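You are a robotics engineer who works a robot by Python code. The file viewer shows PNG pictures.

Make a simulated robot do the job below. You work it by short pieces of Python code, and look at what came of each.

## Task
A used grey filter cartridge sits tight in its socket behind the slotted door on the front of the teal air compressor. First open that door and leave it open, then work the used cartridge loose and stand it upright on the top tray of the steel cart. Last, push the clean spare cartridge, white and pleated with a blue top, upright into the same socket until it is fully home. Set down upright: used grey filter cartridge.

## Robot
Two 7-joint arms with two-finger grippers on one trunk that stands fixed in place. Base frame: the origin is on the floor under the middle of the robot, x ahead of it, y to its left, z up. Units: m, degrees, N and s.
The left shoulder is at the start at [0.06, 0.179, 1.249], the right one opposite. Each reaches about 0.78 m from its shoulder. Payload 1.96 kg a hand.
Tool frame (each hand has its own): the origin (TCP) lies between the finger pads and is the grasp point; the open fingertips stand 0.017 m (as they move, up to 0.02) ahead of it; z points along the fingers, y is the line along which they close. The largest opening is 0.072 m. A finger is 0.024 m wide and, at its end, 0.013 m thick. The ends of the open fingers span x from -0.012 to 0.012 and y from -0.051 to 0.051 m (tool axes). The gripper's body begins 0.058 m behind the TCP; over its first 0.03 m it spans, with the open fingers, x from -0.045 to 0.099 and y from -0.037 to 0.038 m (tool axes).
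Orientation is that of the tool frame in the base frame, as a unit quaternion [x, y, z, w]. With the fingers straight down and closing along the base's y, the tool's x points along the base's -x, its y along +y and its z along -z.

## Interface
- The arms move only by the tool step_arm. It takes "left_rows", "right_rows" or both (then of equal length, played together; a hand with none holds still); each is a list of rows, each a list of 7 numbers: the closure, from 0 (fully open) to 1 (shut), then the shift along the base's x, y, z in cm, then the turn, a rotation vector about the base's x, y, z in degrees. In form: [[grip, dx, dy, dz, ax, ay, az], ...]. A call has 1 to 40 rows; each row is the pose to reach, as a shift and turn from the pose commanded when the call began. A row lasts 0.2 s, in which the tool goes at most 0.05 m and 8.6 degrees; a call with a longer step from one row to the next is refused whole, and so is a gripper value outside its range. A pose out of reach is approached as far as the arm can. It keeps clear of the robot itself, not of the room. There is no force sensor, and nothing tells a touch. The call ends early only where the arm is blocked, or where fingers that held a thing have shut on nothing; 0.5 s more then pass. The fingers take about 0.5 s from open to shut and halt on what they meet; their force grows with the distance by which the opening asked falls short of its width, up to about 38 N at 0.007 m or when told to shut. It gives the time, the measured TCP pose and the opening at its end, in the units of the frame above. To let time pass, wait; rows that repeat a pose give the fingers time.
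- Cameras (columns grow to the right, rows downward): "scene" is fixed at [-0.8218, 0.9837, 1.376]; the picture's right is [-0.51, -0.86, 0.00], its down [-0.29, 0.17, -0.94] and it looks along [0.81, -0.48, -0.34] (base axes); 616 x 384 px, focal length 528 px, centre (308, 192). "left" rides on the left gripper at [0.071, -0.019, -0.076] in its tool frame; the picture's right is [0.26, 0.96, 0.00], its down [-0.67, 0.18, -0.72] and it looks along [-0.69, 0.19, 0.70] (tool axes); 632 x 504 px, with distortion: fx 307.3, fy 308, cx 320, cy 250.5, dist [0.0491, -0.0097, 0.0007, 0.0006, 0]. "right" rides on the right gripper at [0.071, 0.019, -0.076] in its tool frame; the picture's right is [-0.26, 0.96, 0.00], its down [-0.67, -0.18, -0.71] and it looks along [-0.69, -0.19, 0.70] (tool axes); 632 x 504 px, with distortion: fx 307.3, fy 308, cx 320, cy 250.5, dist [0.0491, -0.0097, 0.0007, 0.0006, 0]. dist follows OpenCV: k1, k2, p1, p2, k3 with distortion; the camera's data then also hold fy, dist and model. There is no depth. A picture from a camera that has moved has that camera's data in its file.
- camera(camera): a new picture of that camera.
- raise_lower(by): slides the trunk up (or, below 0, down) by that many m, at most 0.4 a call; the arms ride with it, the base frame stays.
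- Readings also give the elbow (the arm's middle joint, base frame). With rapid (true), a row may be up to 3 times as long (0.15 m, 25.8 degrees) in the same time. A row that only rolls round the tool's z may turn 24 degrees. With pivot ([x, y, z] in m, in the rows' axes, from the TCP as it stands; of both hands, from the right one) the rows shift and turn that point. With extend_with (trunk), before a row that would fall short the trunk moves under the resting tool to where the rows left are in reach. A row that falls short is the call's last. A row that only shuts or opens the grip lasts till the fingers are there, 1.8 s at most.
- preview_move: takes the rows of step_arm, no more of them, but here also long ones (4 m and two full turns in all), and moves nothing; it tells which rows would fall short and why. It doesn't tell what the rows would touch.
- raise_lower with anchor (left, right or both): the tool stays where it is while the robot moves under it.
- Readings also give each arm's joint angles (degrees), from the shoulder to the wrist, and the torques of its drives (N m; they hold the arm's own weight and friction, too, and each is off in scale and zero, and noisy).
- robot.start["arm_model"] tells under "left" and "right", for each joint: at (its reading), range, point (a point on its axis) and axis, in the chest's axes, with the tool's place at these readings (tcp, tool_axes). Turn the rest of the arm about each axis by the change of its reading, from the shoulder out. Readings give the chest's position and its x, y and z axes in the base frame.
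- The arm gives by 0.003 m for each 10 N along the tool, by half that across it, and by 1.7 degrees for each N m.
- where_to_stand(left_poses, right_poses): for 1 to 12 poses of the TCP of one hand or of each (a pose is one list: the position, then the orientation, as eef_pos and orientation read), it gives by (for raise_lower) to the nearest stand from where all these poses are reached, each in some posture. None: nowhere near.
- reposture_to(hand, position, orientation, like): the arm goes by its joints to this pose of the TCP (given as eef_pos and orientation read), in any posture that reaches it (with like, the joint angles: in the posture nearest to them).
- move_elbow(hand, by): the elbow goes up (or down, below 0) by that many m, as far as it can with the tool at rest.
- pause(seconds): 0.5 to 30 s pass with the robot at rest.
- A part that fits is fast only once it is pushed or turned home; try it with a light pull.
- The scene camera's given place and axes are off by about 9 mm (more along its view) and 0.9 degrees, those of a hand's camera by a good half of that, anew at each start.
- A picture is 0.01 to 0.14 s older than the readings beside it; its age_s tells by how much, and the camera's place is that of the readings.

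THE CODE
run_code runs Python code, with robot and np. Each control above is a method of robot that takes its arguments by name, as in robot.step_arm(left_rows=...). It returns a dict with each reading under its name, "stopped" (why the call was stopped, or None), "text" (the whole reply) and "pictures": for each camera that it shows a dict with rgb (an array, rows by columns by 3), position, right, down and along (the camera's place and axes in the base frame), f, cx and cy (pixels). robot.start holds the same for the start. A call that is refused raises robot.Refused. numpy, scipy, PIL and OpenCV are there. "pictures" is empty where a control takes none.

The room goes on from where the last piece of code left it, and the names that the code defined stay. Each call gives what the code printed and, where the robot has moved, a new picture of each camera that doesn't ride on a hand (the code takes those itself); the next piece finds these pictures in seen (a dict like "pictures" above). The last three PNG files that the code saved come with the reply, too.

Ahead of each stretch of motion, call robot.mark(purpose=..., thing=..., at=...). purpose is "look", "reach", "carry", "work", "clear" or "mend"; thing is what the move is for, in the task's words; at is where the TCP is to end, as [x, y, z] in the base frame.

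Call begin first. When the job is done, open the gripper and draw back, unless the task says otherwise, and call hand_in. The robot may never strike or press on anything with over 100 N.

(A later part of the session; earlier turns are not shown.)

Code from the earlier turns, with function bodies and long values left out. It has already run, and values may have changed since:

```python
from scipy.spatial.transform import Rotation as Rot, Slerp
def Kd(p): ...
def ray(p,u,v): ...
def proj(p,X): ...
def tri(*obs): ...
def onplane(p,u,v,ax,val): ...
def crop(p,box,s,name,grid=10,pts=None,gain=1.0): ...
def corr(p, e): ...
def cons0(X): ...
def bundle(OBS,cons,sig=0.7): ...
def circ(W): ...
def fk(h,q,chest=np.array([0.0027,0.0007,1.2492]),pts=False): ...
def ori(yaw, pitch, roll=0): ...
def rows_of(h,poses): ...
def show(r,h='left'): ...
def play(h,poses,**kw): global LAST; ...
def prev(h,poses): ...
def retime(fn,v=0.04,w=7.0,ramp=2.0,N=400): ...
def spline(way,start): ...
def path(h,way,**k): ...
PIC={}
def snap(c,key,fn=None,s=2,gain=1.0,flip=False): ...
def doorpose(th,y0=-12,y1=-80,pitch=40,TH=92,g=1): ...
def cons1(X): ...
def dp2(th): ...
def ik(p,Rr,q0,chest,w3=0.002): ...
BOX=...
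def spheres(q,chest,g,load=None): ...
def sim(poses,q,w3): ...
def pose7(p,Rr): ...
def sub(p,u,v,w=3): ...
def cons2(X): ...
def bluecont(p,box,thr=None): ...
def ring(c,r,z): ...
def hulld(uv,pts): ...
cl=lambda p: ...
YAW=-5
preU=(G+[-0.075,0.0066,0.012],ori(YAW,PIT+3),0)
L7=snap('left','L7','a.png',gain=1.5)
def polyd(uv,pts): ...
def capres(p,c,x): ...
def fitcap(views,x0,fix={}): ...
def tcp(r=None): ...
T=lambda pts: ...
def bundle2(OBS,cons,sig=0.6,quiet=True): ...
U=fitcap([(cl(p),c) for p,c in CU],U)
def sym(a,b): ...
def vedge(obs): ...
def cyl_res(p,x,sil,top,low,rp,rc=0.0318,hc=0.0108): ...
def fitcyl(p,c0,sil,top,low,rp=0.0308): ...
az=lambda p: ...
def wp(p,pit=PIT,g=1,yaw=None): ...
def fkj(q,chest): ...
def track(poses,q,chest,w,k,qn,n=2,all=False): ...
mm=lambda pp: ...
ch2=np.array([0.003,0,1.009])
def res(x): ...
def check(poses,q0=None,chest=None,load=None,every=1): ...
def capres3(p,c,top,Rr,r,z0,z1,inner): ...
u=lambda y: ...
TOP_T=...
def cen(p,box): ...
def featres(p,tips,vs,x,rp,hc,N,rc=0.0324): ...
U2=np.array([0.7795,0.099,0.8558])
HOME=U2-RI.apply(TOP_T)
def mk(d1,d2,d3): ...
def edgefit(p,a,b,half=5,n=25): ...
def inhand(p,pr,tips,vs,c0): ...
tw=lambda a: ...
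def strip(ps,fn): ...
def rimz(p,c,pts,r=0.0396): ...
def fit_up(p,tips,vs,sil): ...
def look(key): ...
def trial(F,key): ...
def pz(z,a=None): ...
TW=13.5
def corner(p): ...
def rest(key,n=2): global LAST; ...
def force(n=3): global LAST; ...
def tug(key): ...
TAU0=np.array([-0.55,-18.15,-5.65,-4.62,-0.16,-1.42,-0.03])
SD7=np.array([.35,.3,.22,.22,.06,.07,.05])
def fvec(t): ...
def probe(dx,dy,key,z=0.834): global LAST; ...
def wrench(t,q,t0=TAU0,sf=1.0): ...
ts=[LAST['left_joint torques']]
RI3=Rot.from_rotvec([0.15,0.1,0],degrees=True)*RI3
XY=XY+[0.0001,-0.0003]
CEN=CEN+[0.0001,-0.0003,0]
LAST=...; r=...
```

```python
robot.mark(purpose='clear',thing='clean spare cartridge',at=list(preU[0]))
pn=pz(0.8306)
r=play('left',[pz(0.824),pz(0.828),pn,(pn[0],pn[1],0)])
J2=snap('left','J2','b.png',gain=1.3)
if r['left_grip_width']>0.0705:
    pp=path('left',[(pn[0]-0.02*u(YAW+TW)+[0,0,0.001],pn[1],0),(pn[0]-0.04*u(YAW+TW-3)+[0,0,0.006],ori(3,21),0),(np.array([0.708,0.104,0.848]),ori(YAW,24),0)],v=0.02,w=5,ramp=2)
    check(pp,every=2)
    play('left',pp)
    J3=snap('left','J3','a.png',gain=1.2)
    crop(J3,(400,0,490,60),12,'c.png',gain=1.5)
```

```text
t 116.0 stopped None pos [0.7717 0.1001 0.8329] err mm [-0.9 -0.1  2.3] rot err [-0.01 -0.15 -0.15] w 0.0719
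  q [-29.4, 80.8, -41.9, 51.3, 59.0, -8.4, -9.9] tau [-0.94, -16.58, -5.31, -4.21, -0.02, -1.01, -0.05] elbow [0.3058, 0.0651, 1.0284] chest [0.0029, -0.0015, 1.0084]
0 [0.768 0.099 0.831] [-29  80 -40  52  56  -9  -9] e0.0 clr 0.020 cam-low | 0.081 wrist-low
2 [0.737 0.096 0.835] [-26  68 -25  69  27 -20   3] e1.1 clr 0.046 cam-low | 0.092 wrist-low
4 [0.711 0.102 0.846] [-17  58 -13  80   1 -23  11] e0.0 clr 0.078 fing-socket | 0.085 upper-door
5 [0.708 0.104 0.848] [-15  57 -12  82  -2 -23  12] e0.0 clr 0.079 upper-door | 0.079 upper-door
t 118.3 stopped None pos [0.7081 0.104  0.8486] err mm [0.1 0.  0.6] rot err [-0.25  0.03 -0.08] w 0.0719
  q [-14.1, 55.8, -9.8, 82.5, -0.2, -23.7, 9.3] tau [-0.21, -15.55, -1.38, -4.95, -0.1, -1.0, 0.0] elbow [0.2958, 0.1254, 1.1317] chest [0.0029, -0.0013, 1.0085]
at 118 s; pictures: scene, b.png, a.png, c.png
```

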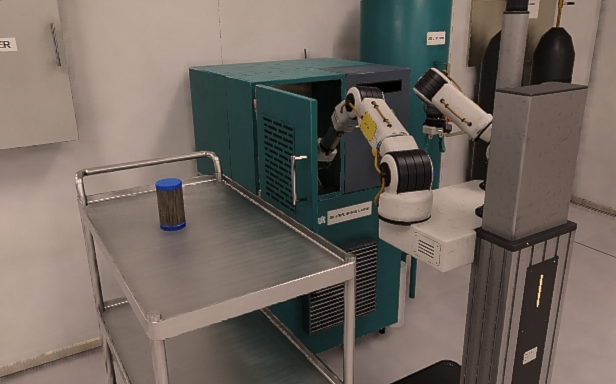

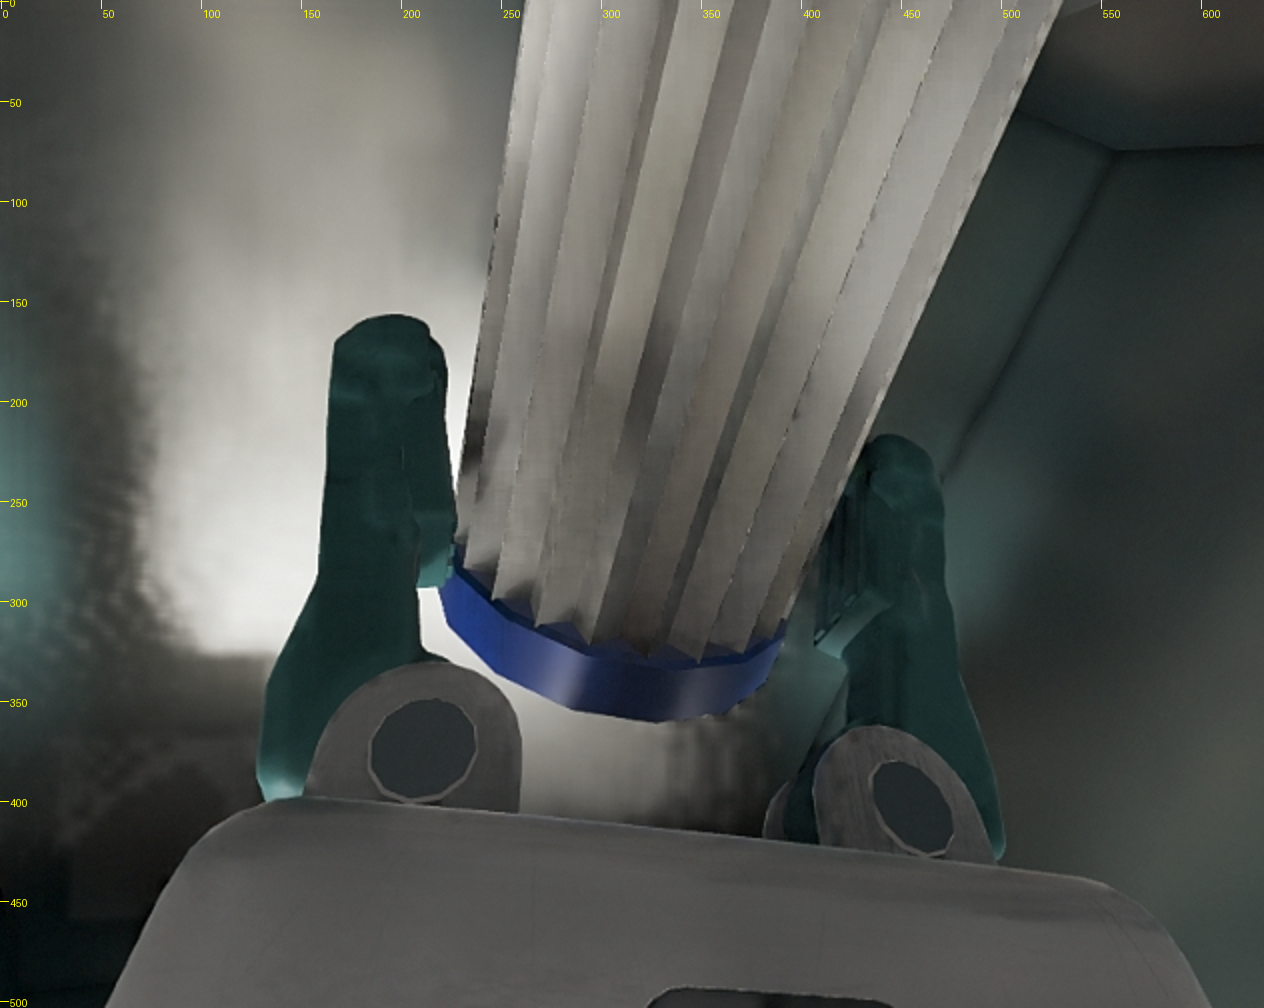

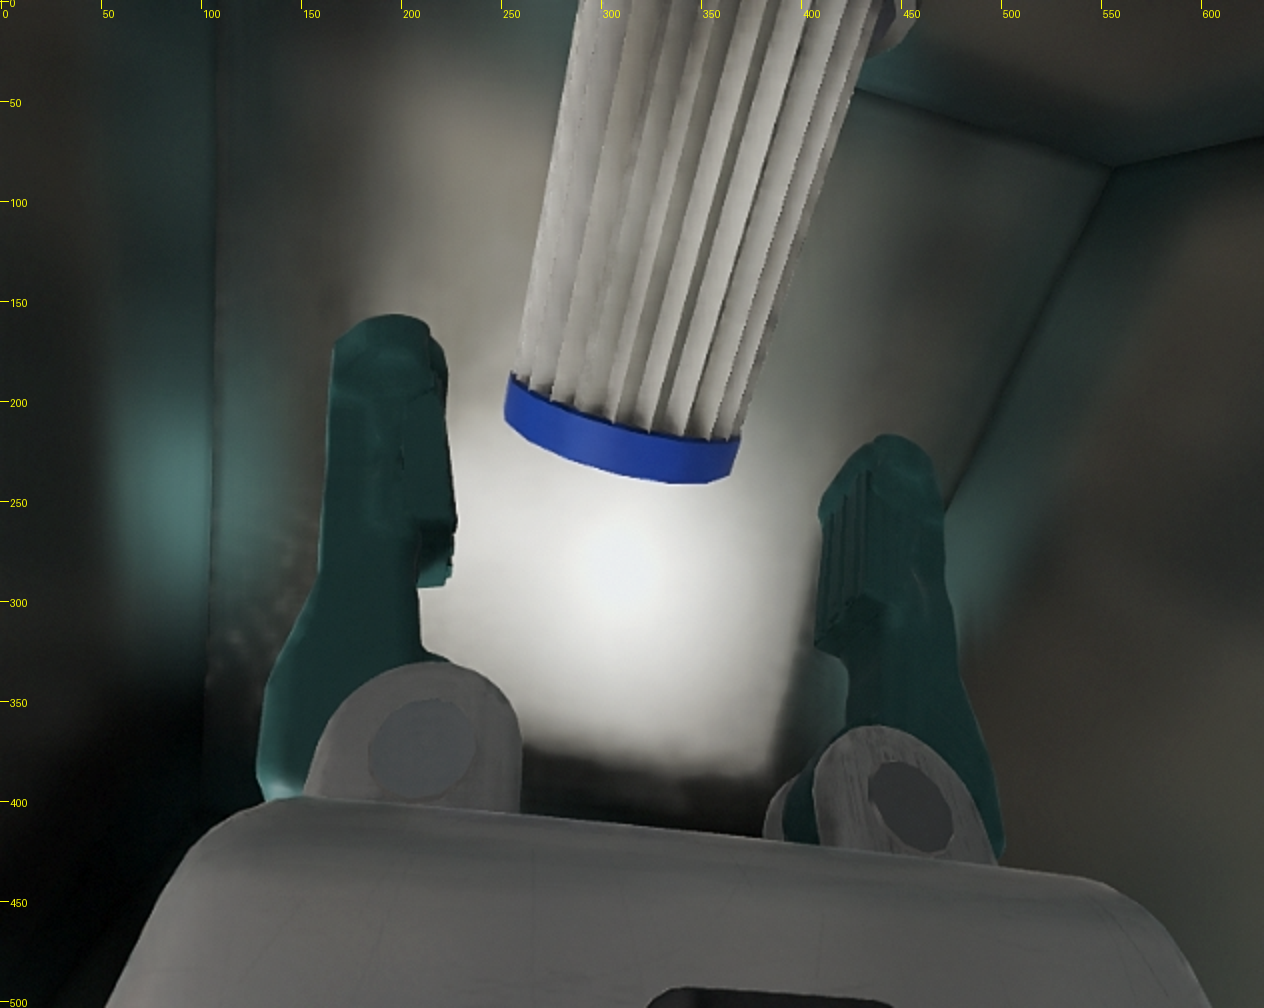

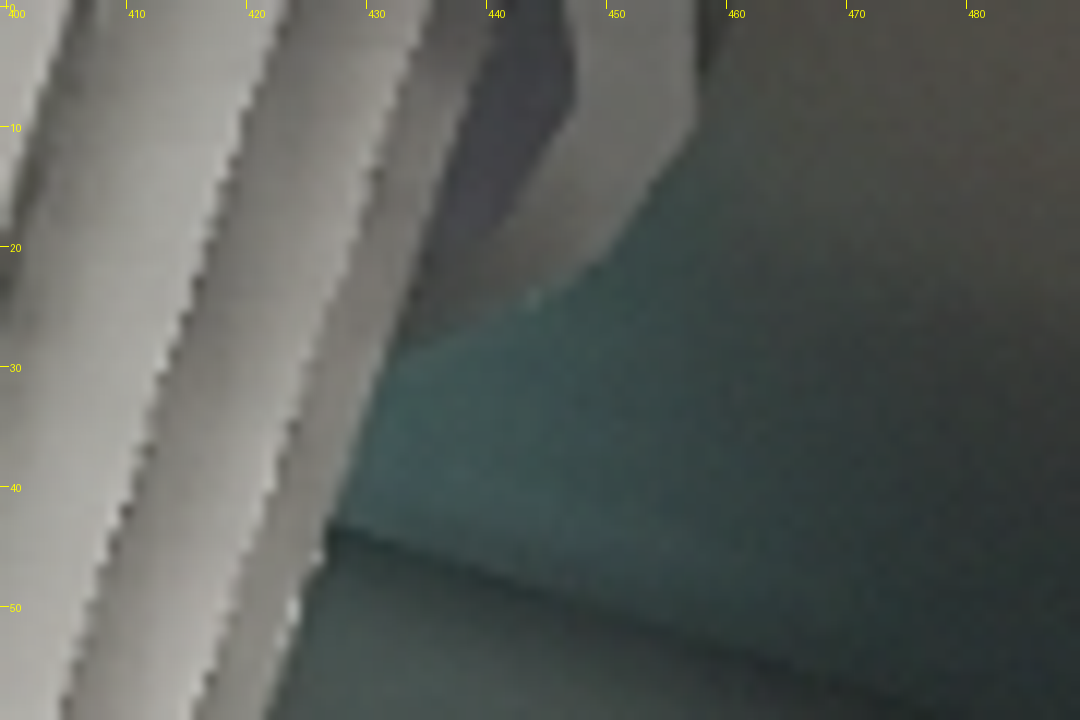

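```python
for n,p,box,rim in [('used',L7,(235,170,380,250),[(444.5,16.5),(429.5,23.5)]),('spare',J3,(240,172,385,252),[(448.7,21.8),(434,28.5)])]:
    x=fitcap([(cl(p),bluecont(p,box))],U,{3:0.0317});print(n,x[2]-rimz(p,x,rim))
```

```text
fit [0.7798 0.099  0.8566 0.0317 0.011 ] rms 0.40203378685024305 med 0.15659840344441325
used [0.103  0.1034]
fit [0.7786 0.0979 0.8566 0.0317 0.0109] rms 0.46175043478858774 med 0.24915032276262605
spare [0.1034 0.1036]
at 118 s; pictures: none, as the robot has not moved
```

```python
BOX['new']=([0.749,0.068,0.74],[0.809,0.128,0.857])
RT=ori(YAW,22);TP=np.array([0.7665,0.101,0.877])
way=[(np.array([0.714,0.103,0.877]),ori(YAW,23),0.5),(np.array([0.738,0.102,0.891]),RT,0.75),(np.array([0.763,0.101,0.886]),RT,0.75),(TP,RT,0.75)]
pp=path('left',way,v=0.018,ramp=2)
check(pp);prev('left',pp)
robot.mark(purpose='work',thing='clean spare cartridge',at=[0.765,0.101,0.873])
dn_=[(TP+[-0.00012*max(0,d-3),0,-d/1000],RT,0.75) for d in (3,6,9,12,14)]
r=play('left',pp+dn_)
K1=snap('left','K1','a.png',gain=1.3)
```

```text
0 [0.708 0.104 0.852] [-13  56  -9  82   0 -23   9] e0.0 clr 0.021 fing-new | 0.073 upper-door
1 [0.71  0.104 0.864] [-13  54  -9  82   0 -22   8] e0.0 clr 0.018 fing-new | 0.072 upper-door
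2 [0.715 0.103 0.878] [-13  53  -9  81   0 -21   8] e0.0 clr 0.018 fing-new | 0.071 upper-door
3 [0.727 0.102 0.888] [-12  54  -8  77   0 -19   7] e0.0 clr 0.018 fing-new | 0.068 upper-door
4 [0.742 0.102 0.891] [-11  57  -7  72  -1 -16   7] e0.0 clr 0.018 fing-new | 0.065 upper-door
5 [0.758 0.101 0.888] [-10  61  -7  65  -1 -13   7] e0.0 clr 0.015 fing-new | 0.061 wrist-new
6 [0.766 0.101 0.881] [-10  64  -6  61  -1 -12   7] e0.0 clr 0.008 fing-new | 0.050 wrist-new
7 [0.766 0.101 0.877] [-10  64  -6  60   0 -12   6] e0.0 clr 0.004 fing-new | 0.047 wrist-new
every row is in reach
t 121.1 stopped None pos [0.7646 0.0996 0.8752] err mm [-0.6 -1.4 12.2] rot err [-0.09 -1.28  0.14] w 0.0181
  q [-11.8, 64.6, -9.2, 61.3, -0.8, -14.7, 9.5] tau [-2.11, -2.26, 0.45, 3.56, -0.21, 3.35, -0.08] elbow [0.3155, 0.13, 1.0948] chest [-0.0, -0.0006, 1.0092]
at 121 s; pictures: scene, a.png
```

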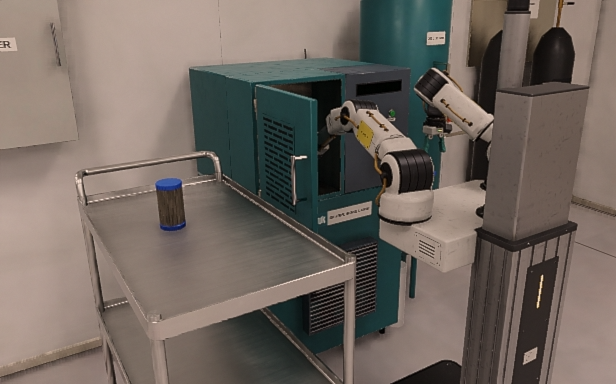

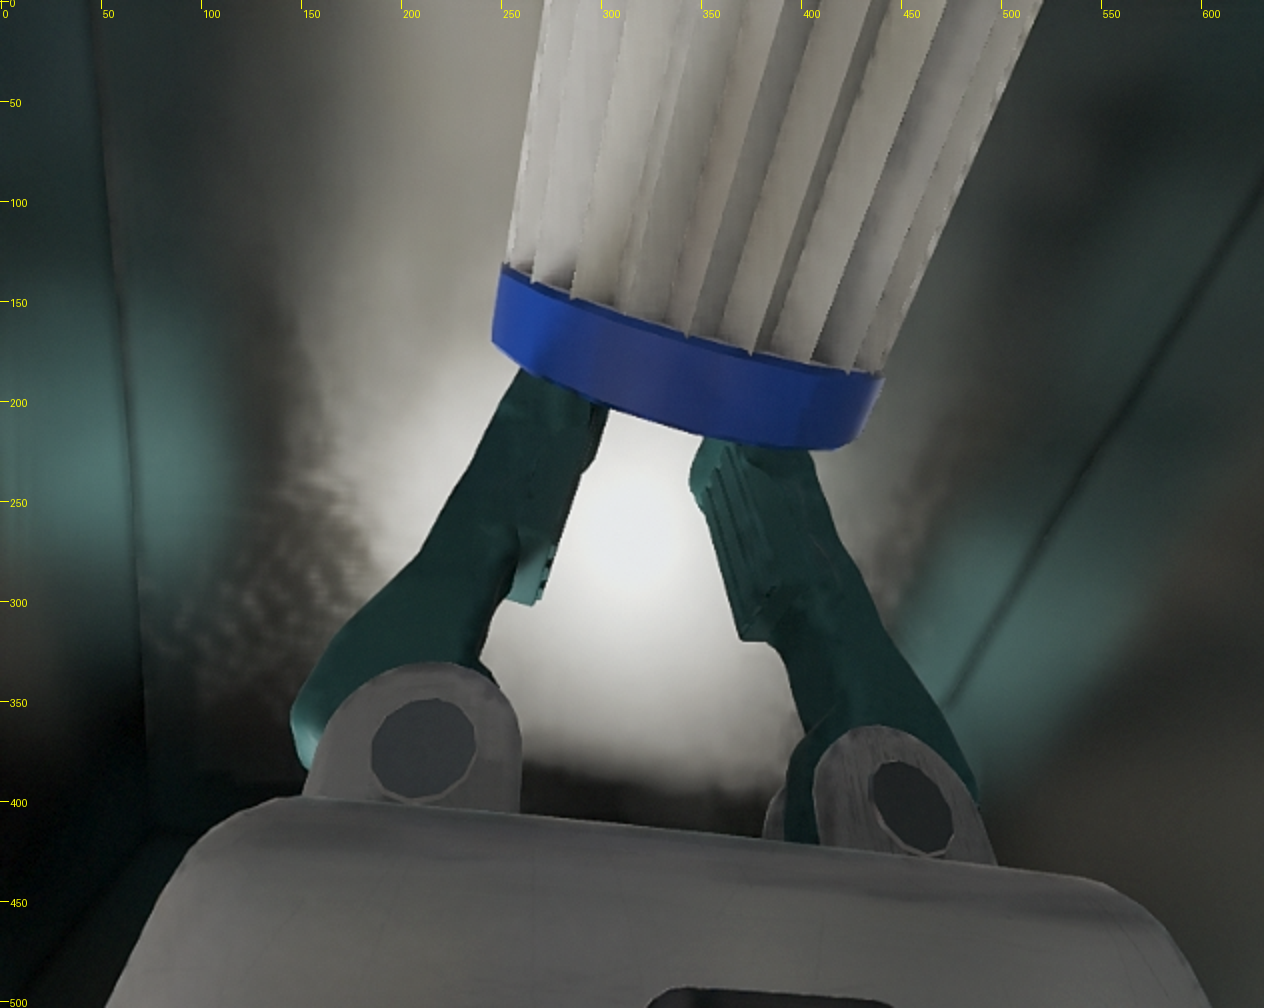

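```python
END=np.array([0.55,0.11,0.89])
upr=[(TP+[-0.00012*max(0,d-3),0,-d/1000],RT,0.75) for d in (10,5,0)]
pp=upr+retime(spline([(np.array([0.762,0.101,0.893]),RT,0.7),(np.array([0.70,0.103,0.90]),ori(YAW,27),0),(END,ori(-6,42),0)],upr[-1]),v=0.035,w=6,ramp=2)
check(pp,every=2);prev('left',pp)
robot.mark(purpose='clear',thing='clean spare cartridge',at=list(END))
play('left',pp)
K2=snap('left','K2','a.png',gain=1.4)
SE=snap('scene','SE');crop(SE,(130,50,450,260),4,'b.png',gain=1.3,grid=20)
uv=proj(cl(K2),U2)[0].astype(int)
fitcap([(cl(K2),bluecont(K2,(uv[0]-45,uv[1]-30,uv[0]+45,uv[1]+20)))],U,{3:0.0317})
crop(K2,(uv[0]-50,uv[1]-150,uv[0]+80,uv[1]+20),6,'c.png',gain=1.5)
```

```text
0 [0.766 0.101 0.867] [-11  67  -8  59  -2 -13   9] e0.0 clr -0.006 fing-new | 0.042 wrist-new
2 [0.766 0.101 0.877] [-10  65  -7  59  -2 -12   8] e0.0 clr 0.004 fing-new | 0.047 wrist-new
4 [0.746 0.101 0.897] [-11  58  -7  68  -1 -13   7] e0.0 clr 0.024 fing-new | 0.064 upper-door
6 [0.681 0.104 0.9  ] [-13  44  -7  90   0 -15   6] e0.0 clr 0.059 fing-new | 0.072 elbow-door
8 [0.615 0.107 0.898] [-14  33  -7 106   0 -14   4] e0.0 clr 0.072 elbow-door | 0.072 elbow-door
10 [0.558 0.11  0.891] [-14  25  -6 117   0 -11   3] e0.0 clr 0.073 elbow-door | 0.073 elbow-door
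11 [0.55 0.11 0.89] [-14  24  -6 119   1 -11   3] e0.0 clr 0.073 elbow-door | 0.073 elbow-door
every row is in reach
t 124.0 stopped None pos [0.5477 0.111  0.8904] err mm [-2.3  1.   0.4] rot err [ 0.09 -0.1   0.15] w 0.0723
  q [-17.8, 22.7, -9.8, 120.4, -1.8, -10.9, 6.4] tau [-0.9, -11.09, -1.3, -4.88, -0.07, -0.76, -0.05] elbow [0.19, 0.1425, 1.2466] chest [0.0023, 0.0, 1.0094]
fit [0.7781 0.0981 0.858  0.0317 0.011 ] rms 0.1754959721278529 med 0.09873966956910335
at 124 s; pictures: scene, a.png, b.png, c.png
```

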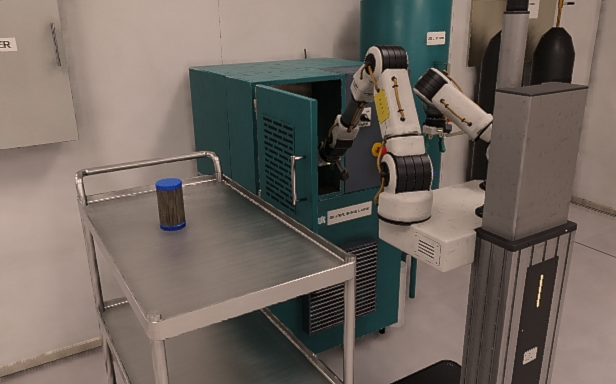

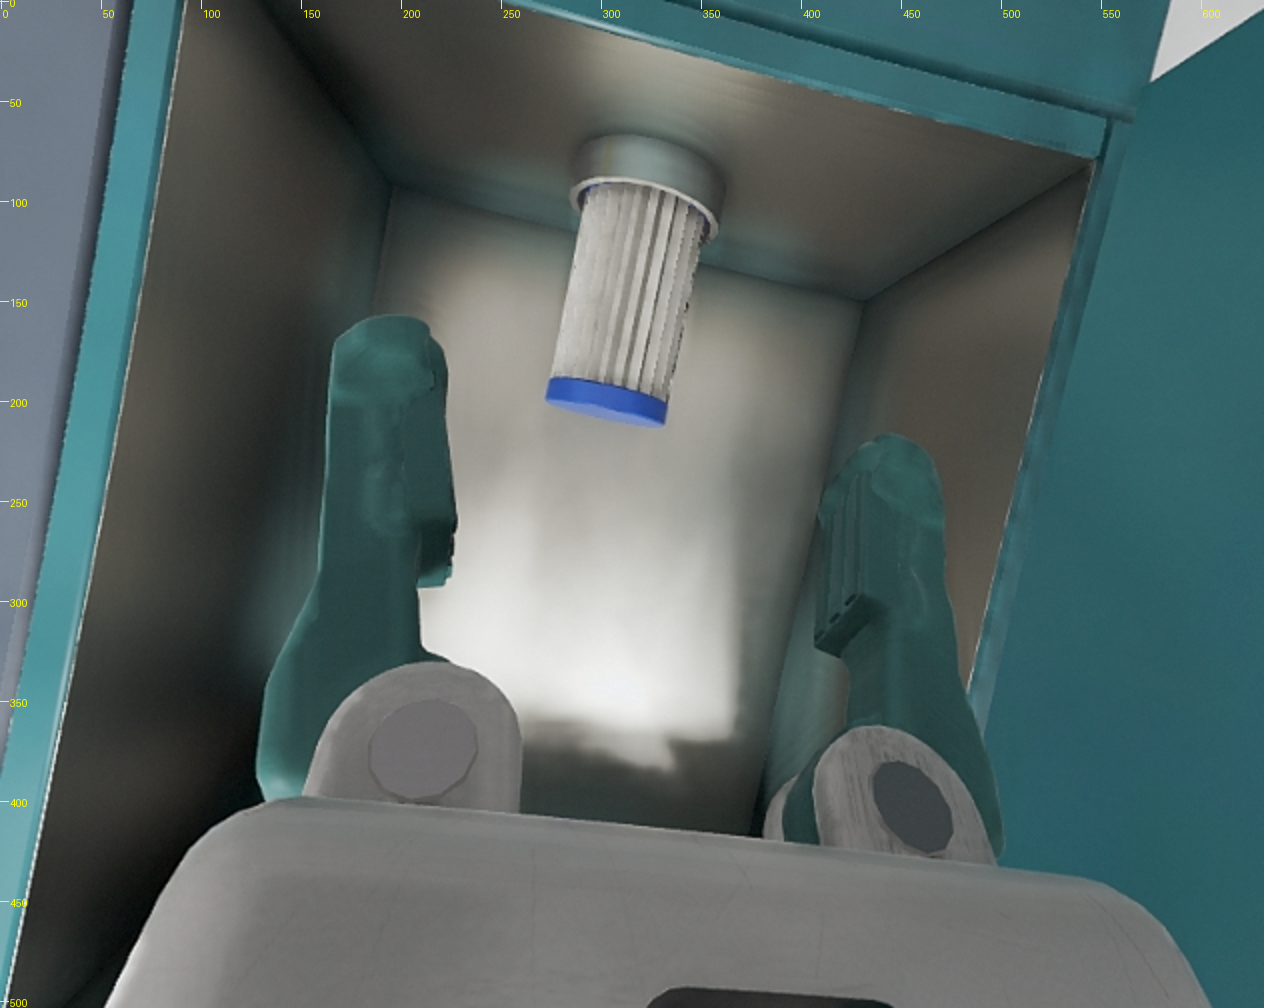

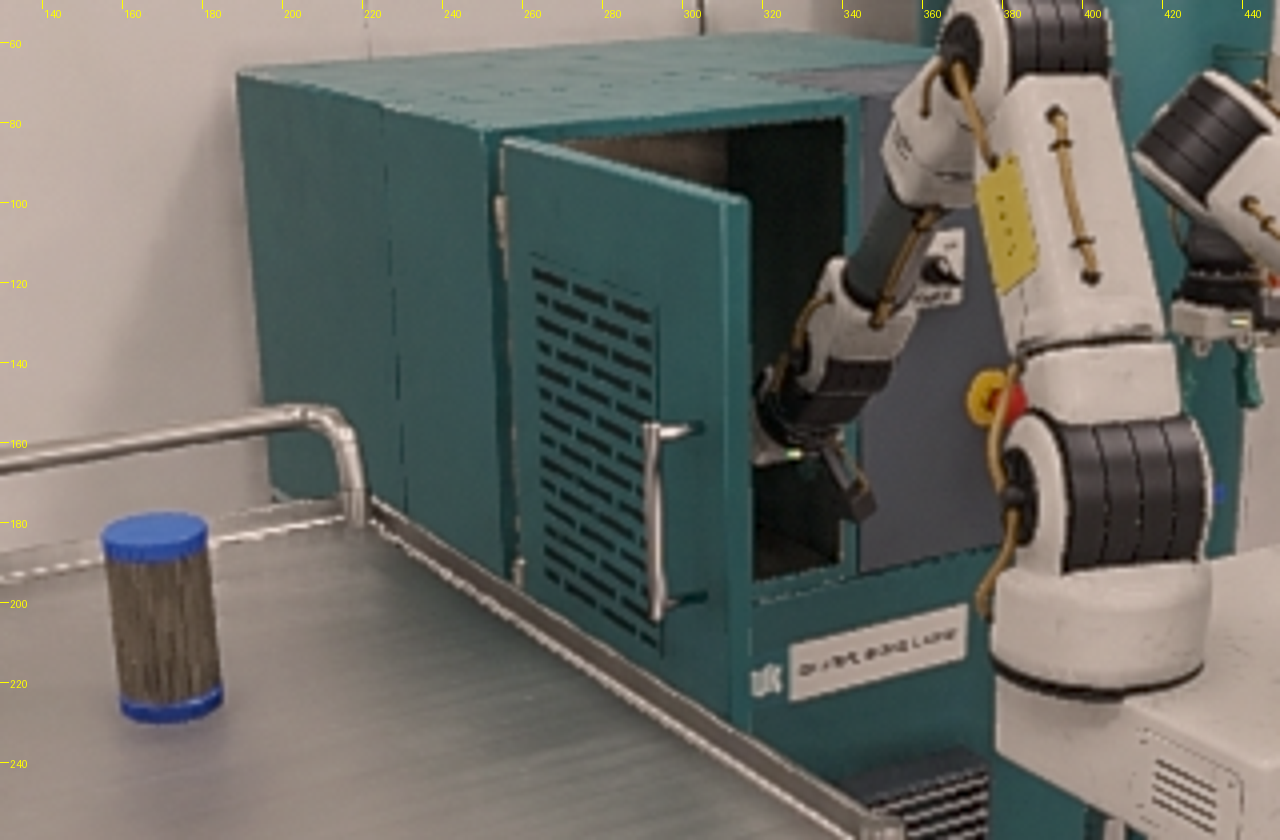

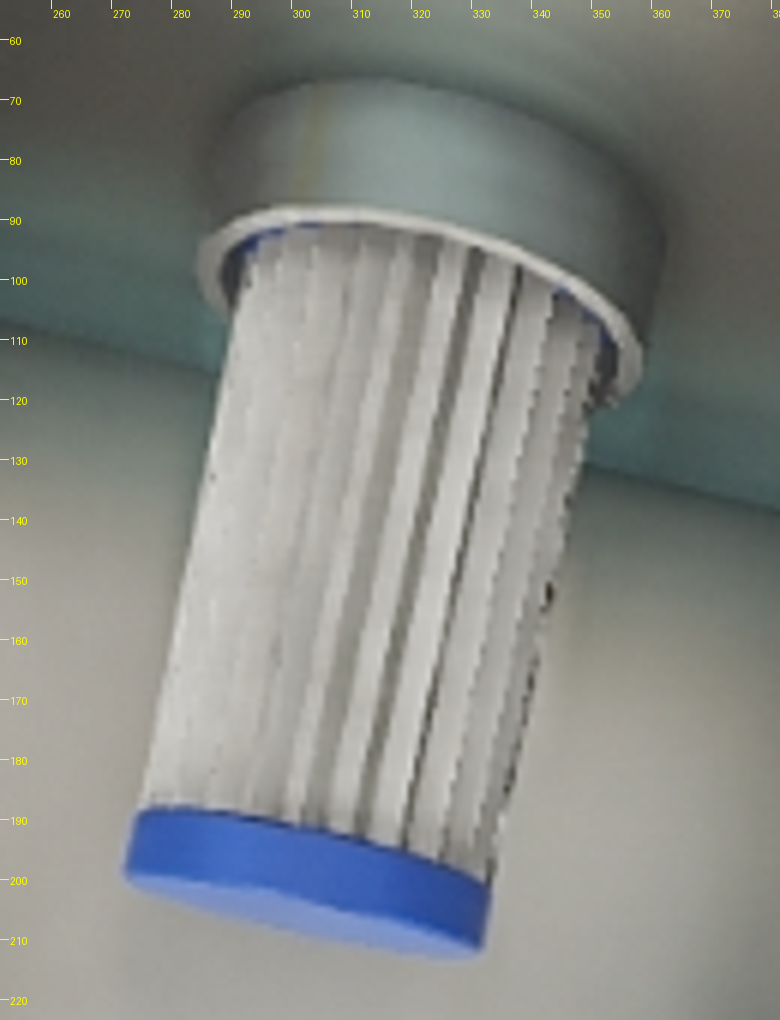

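Request:
hand_in()

```text
Handed in.
```

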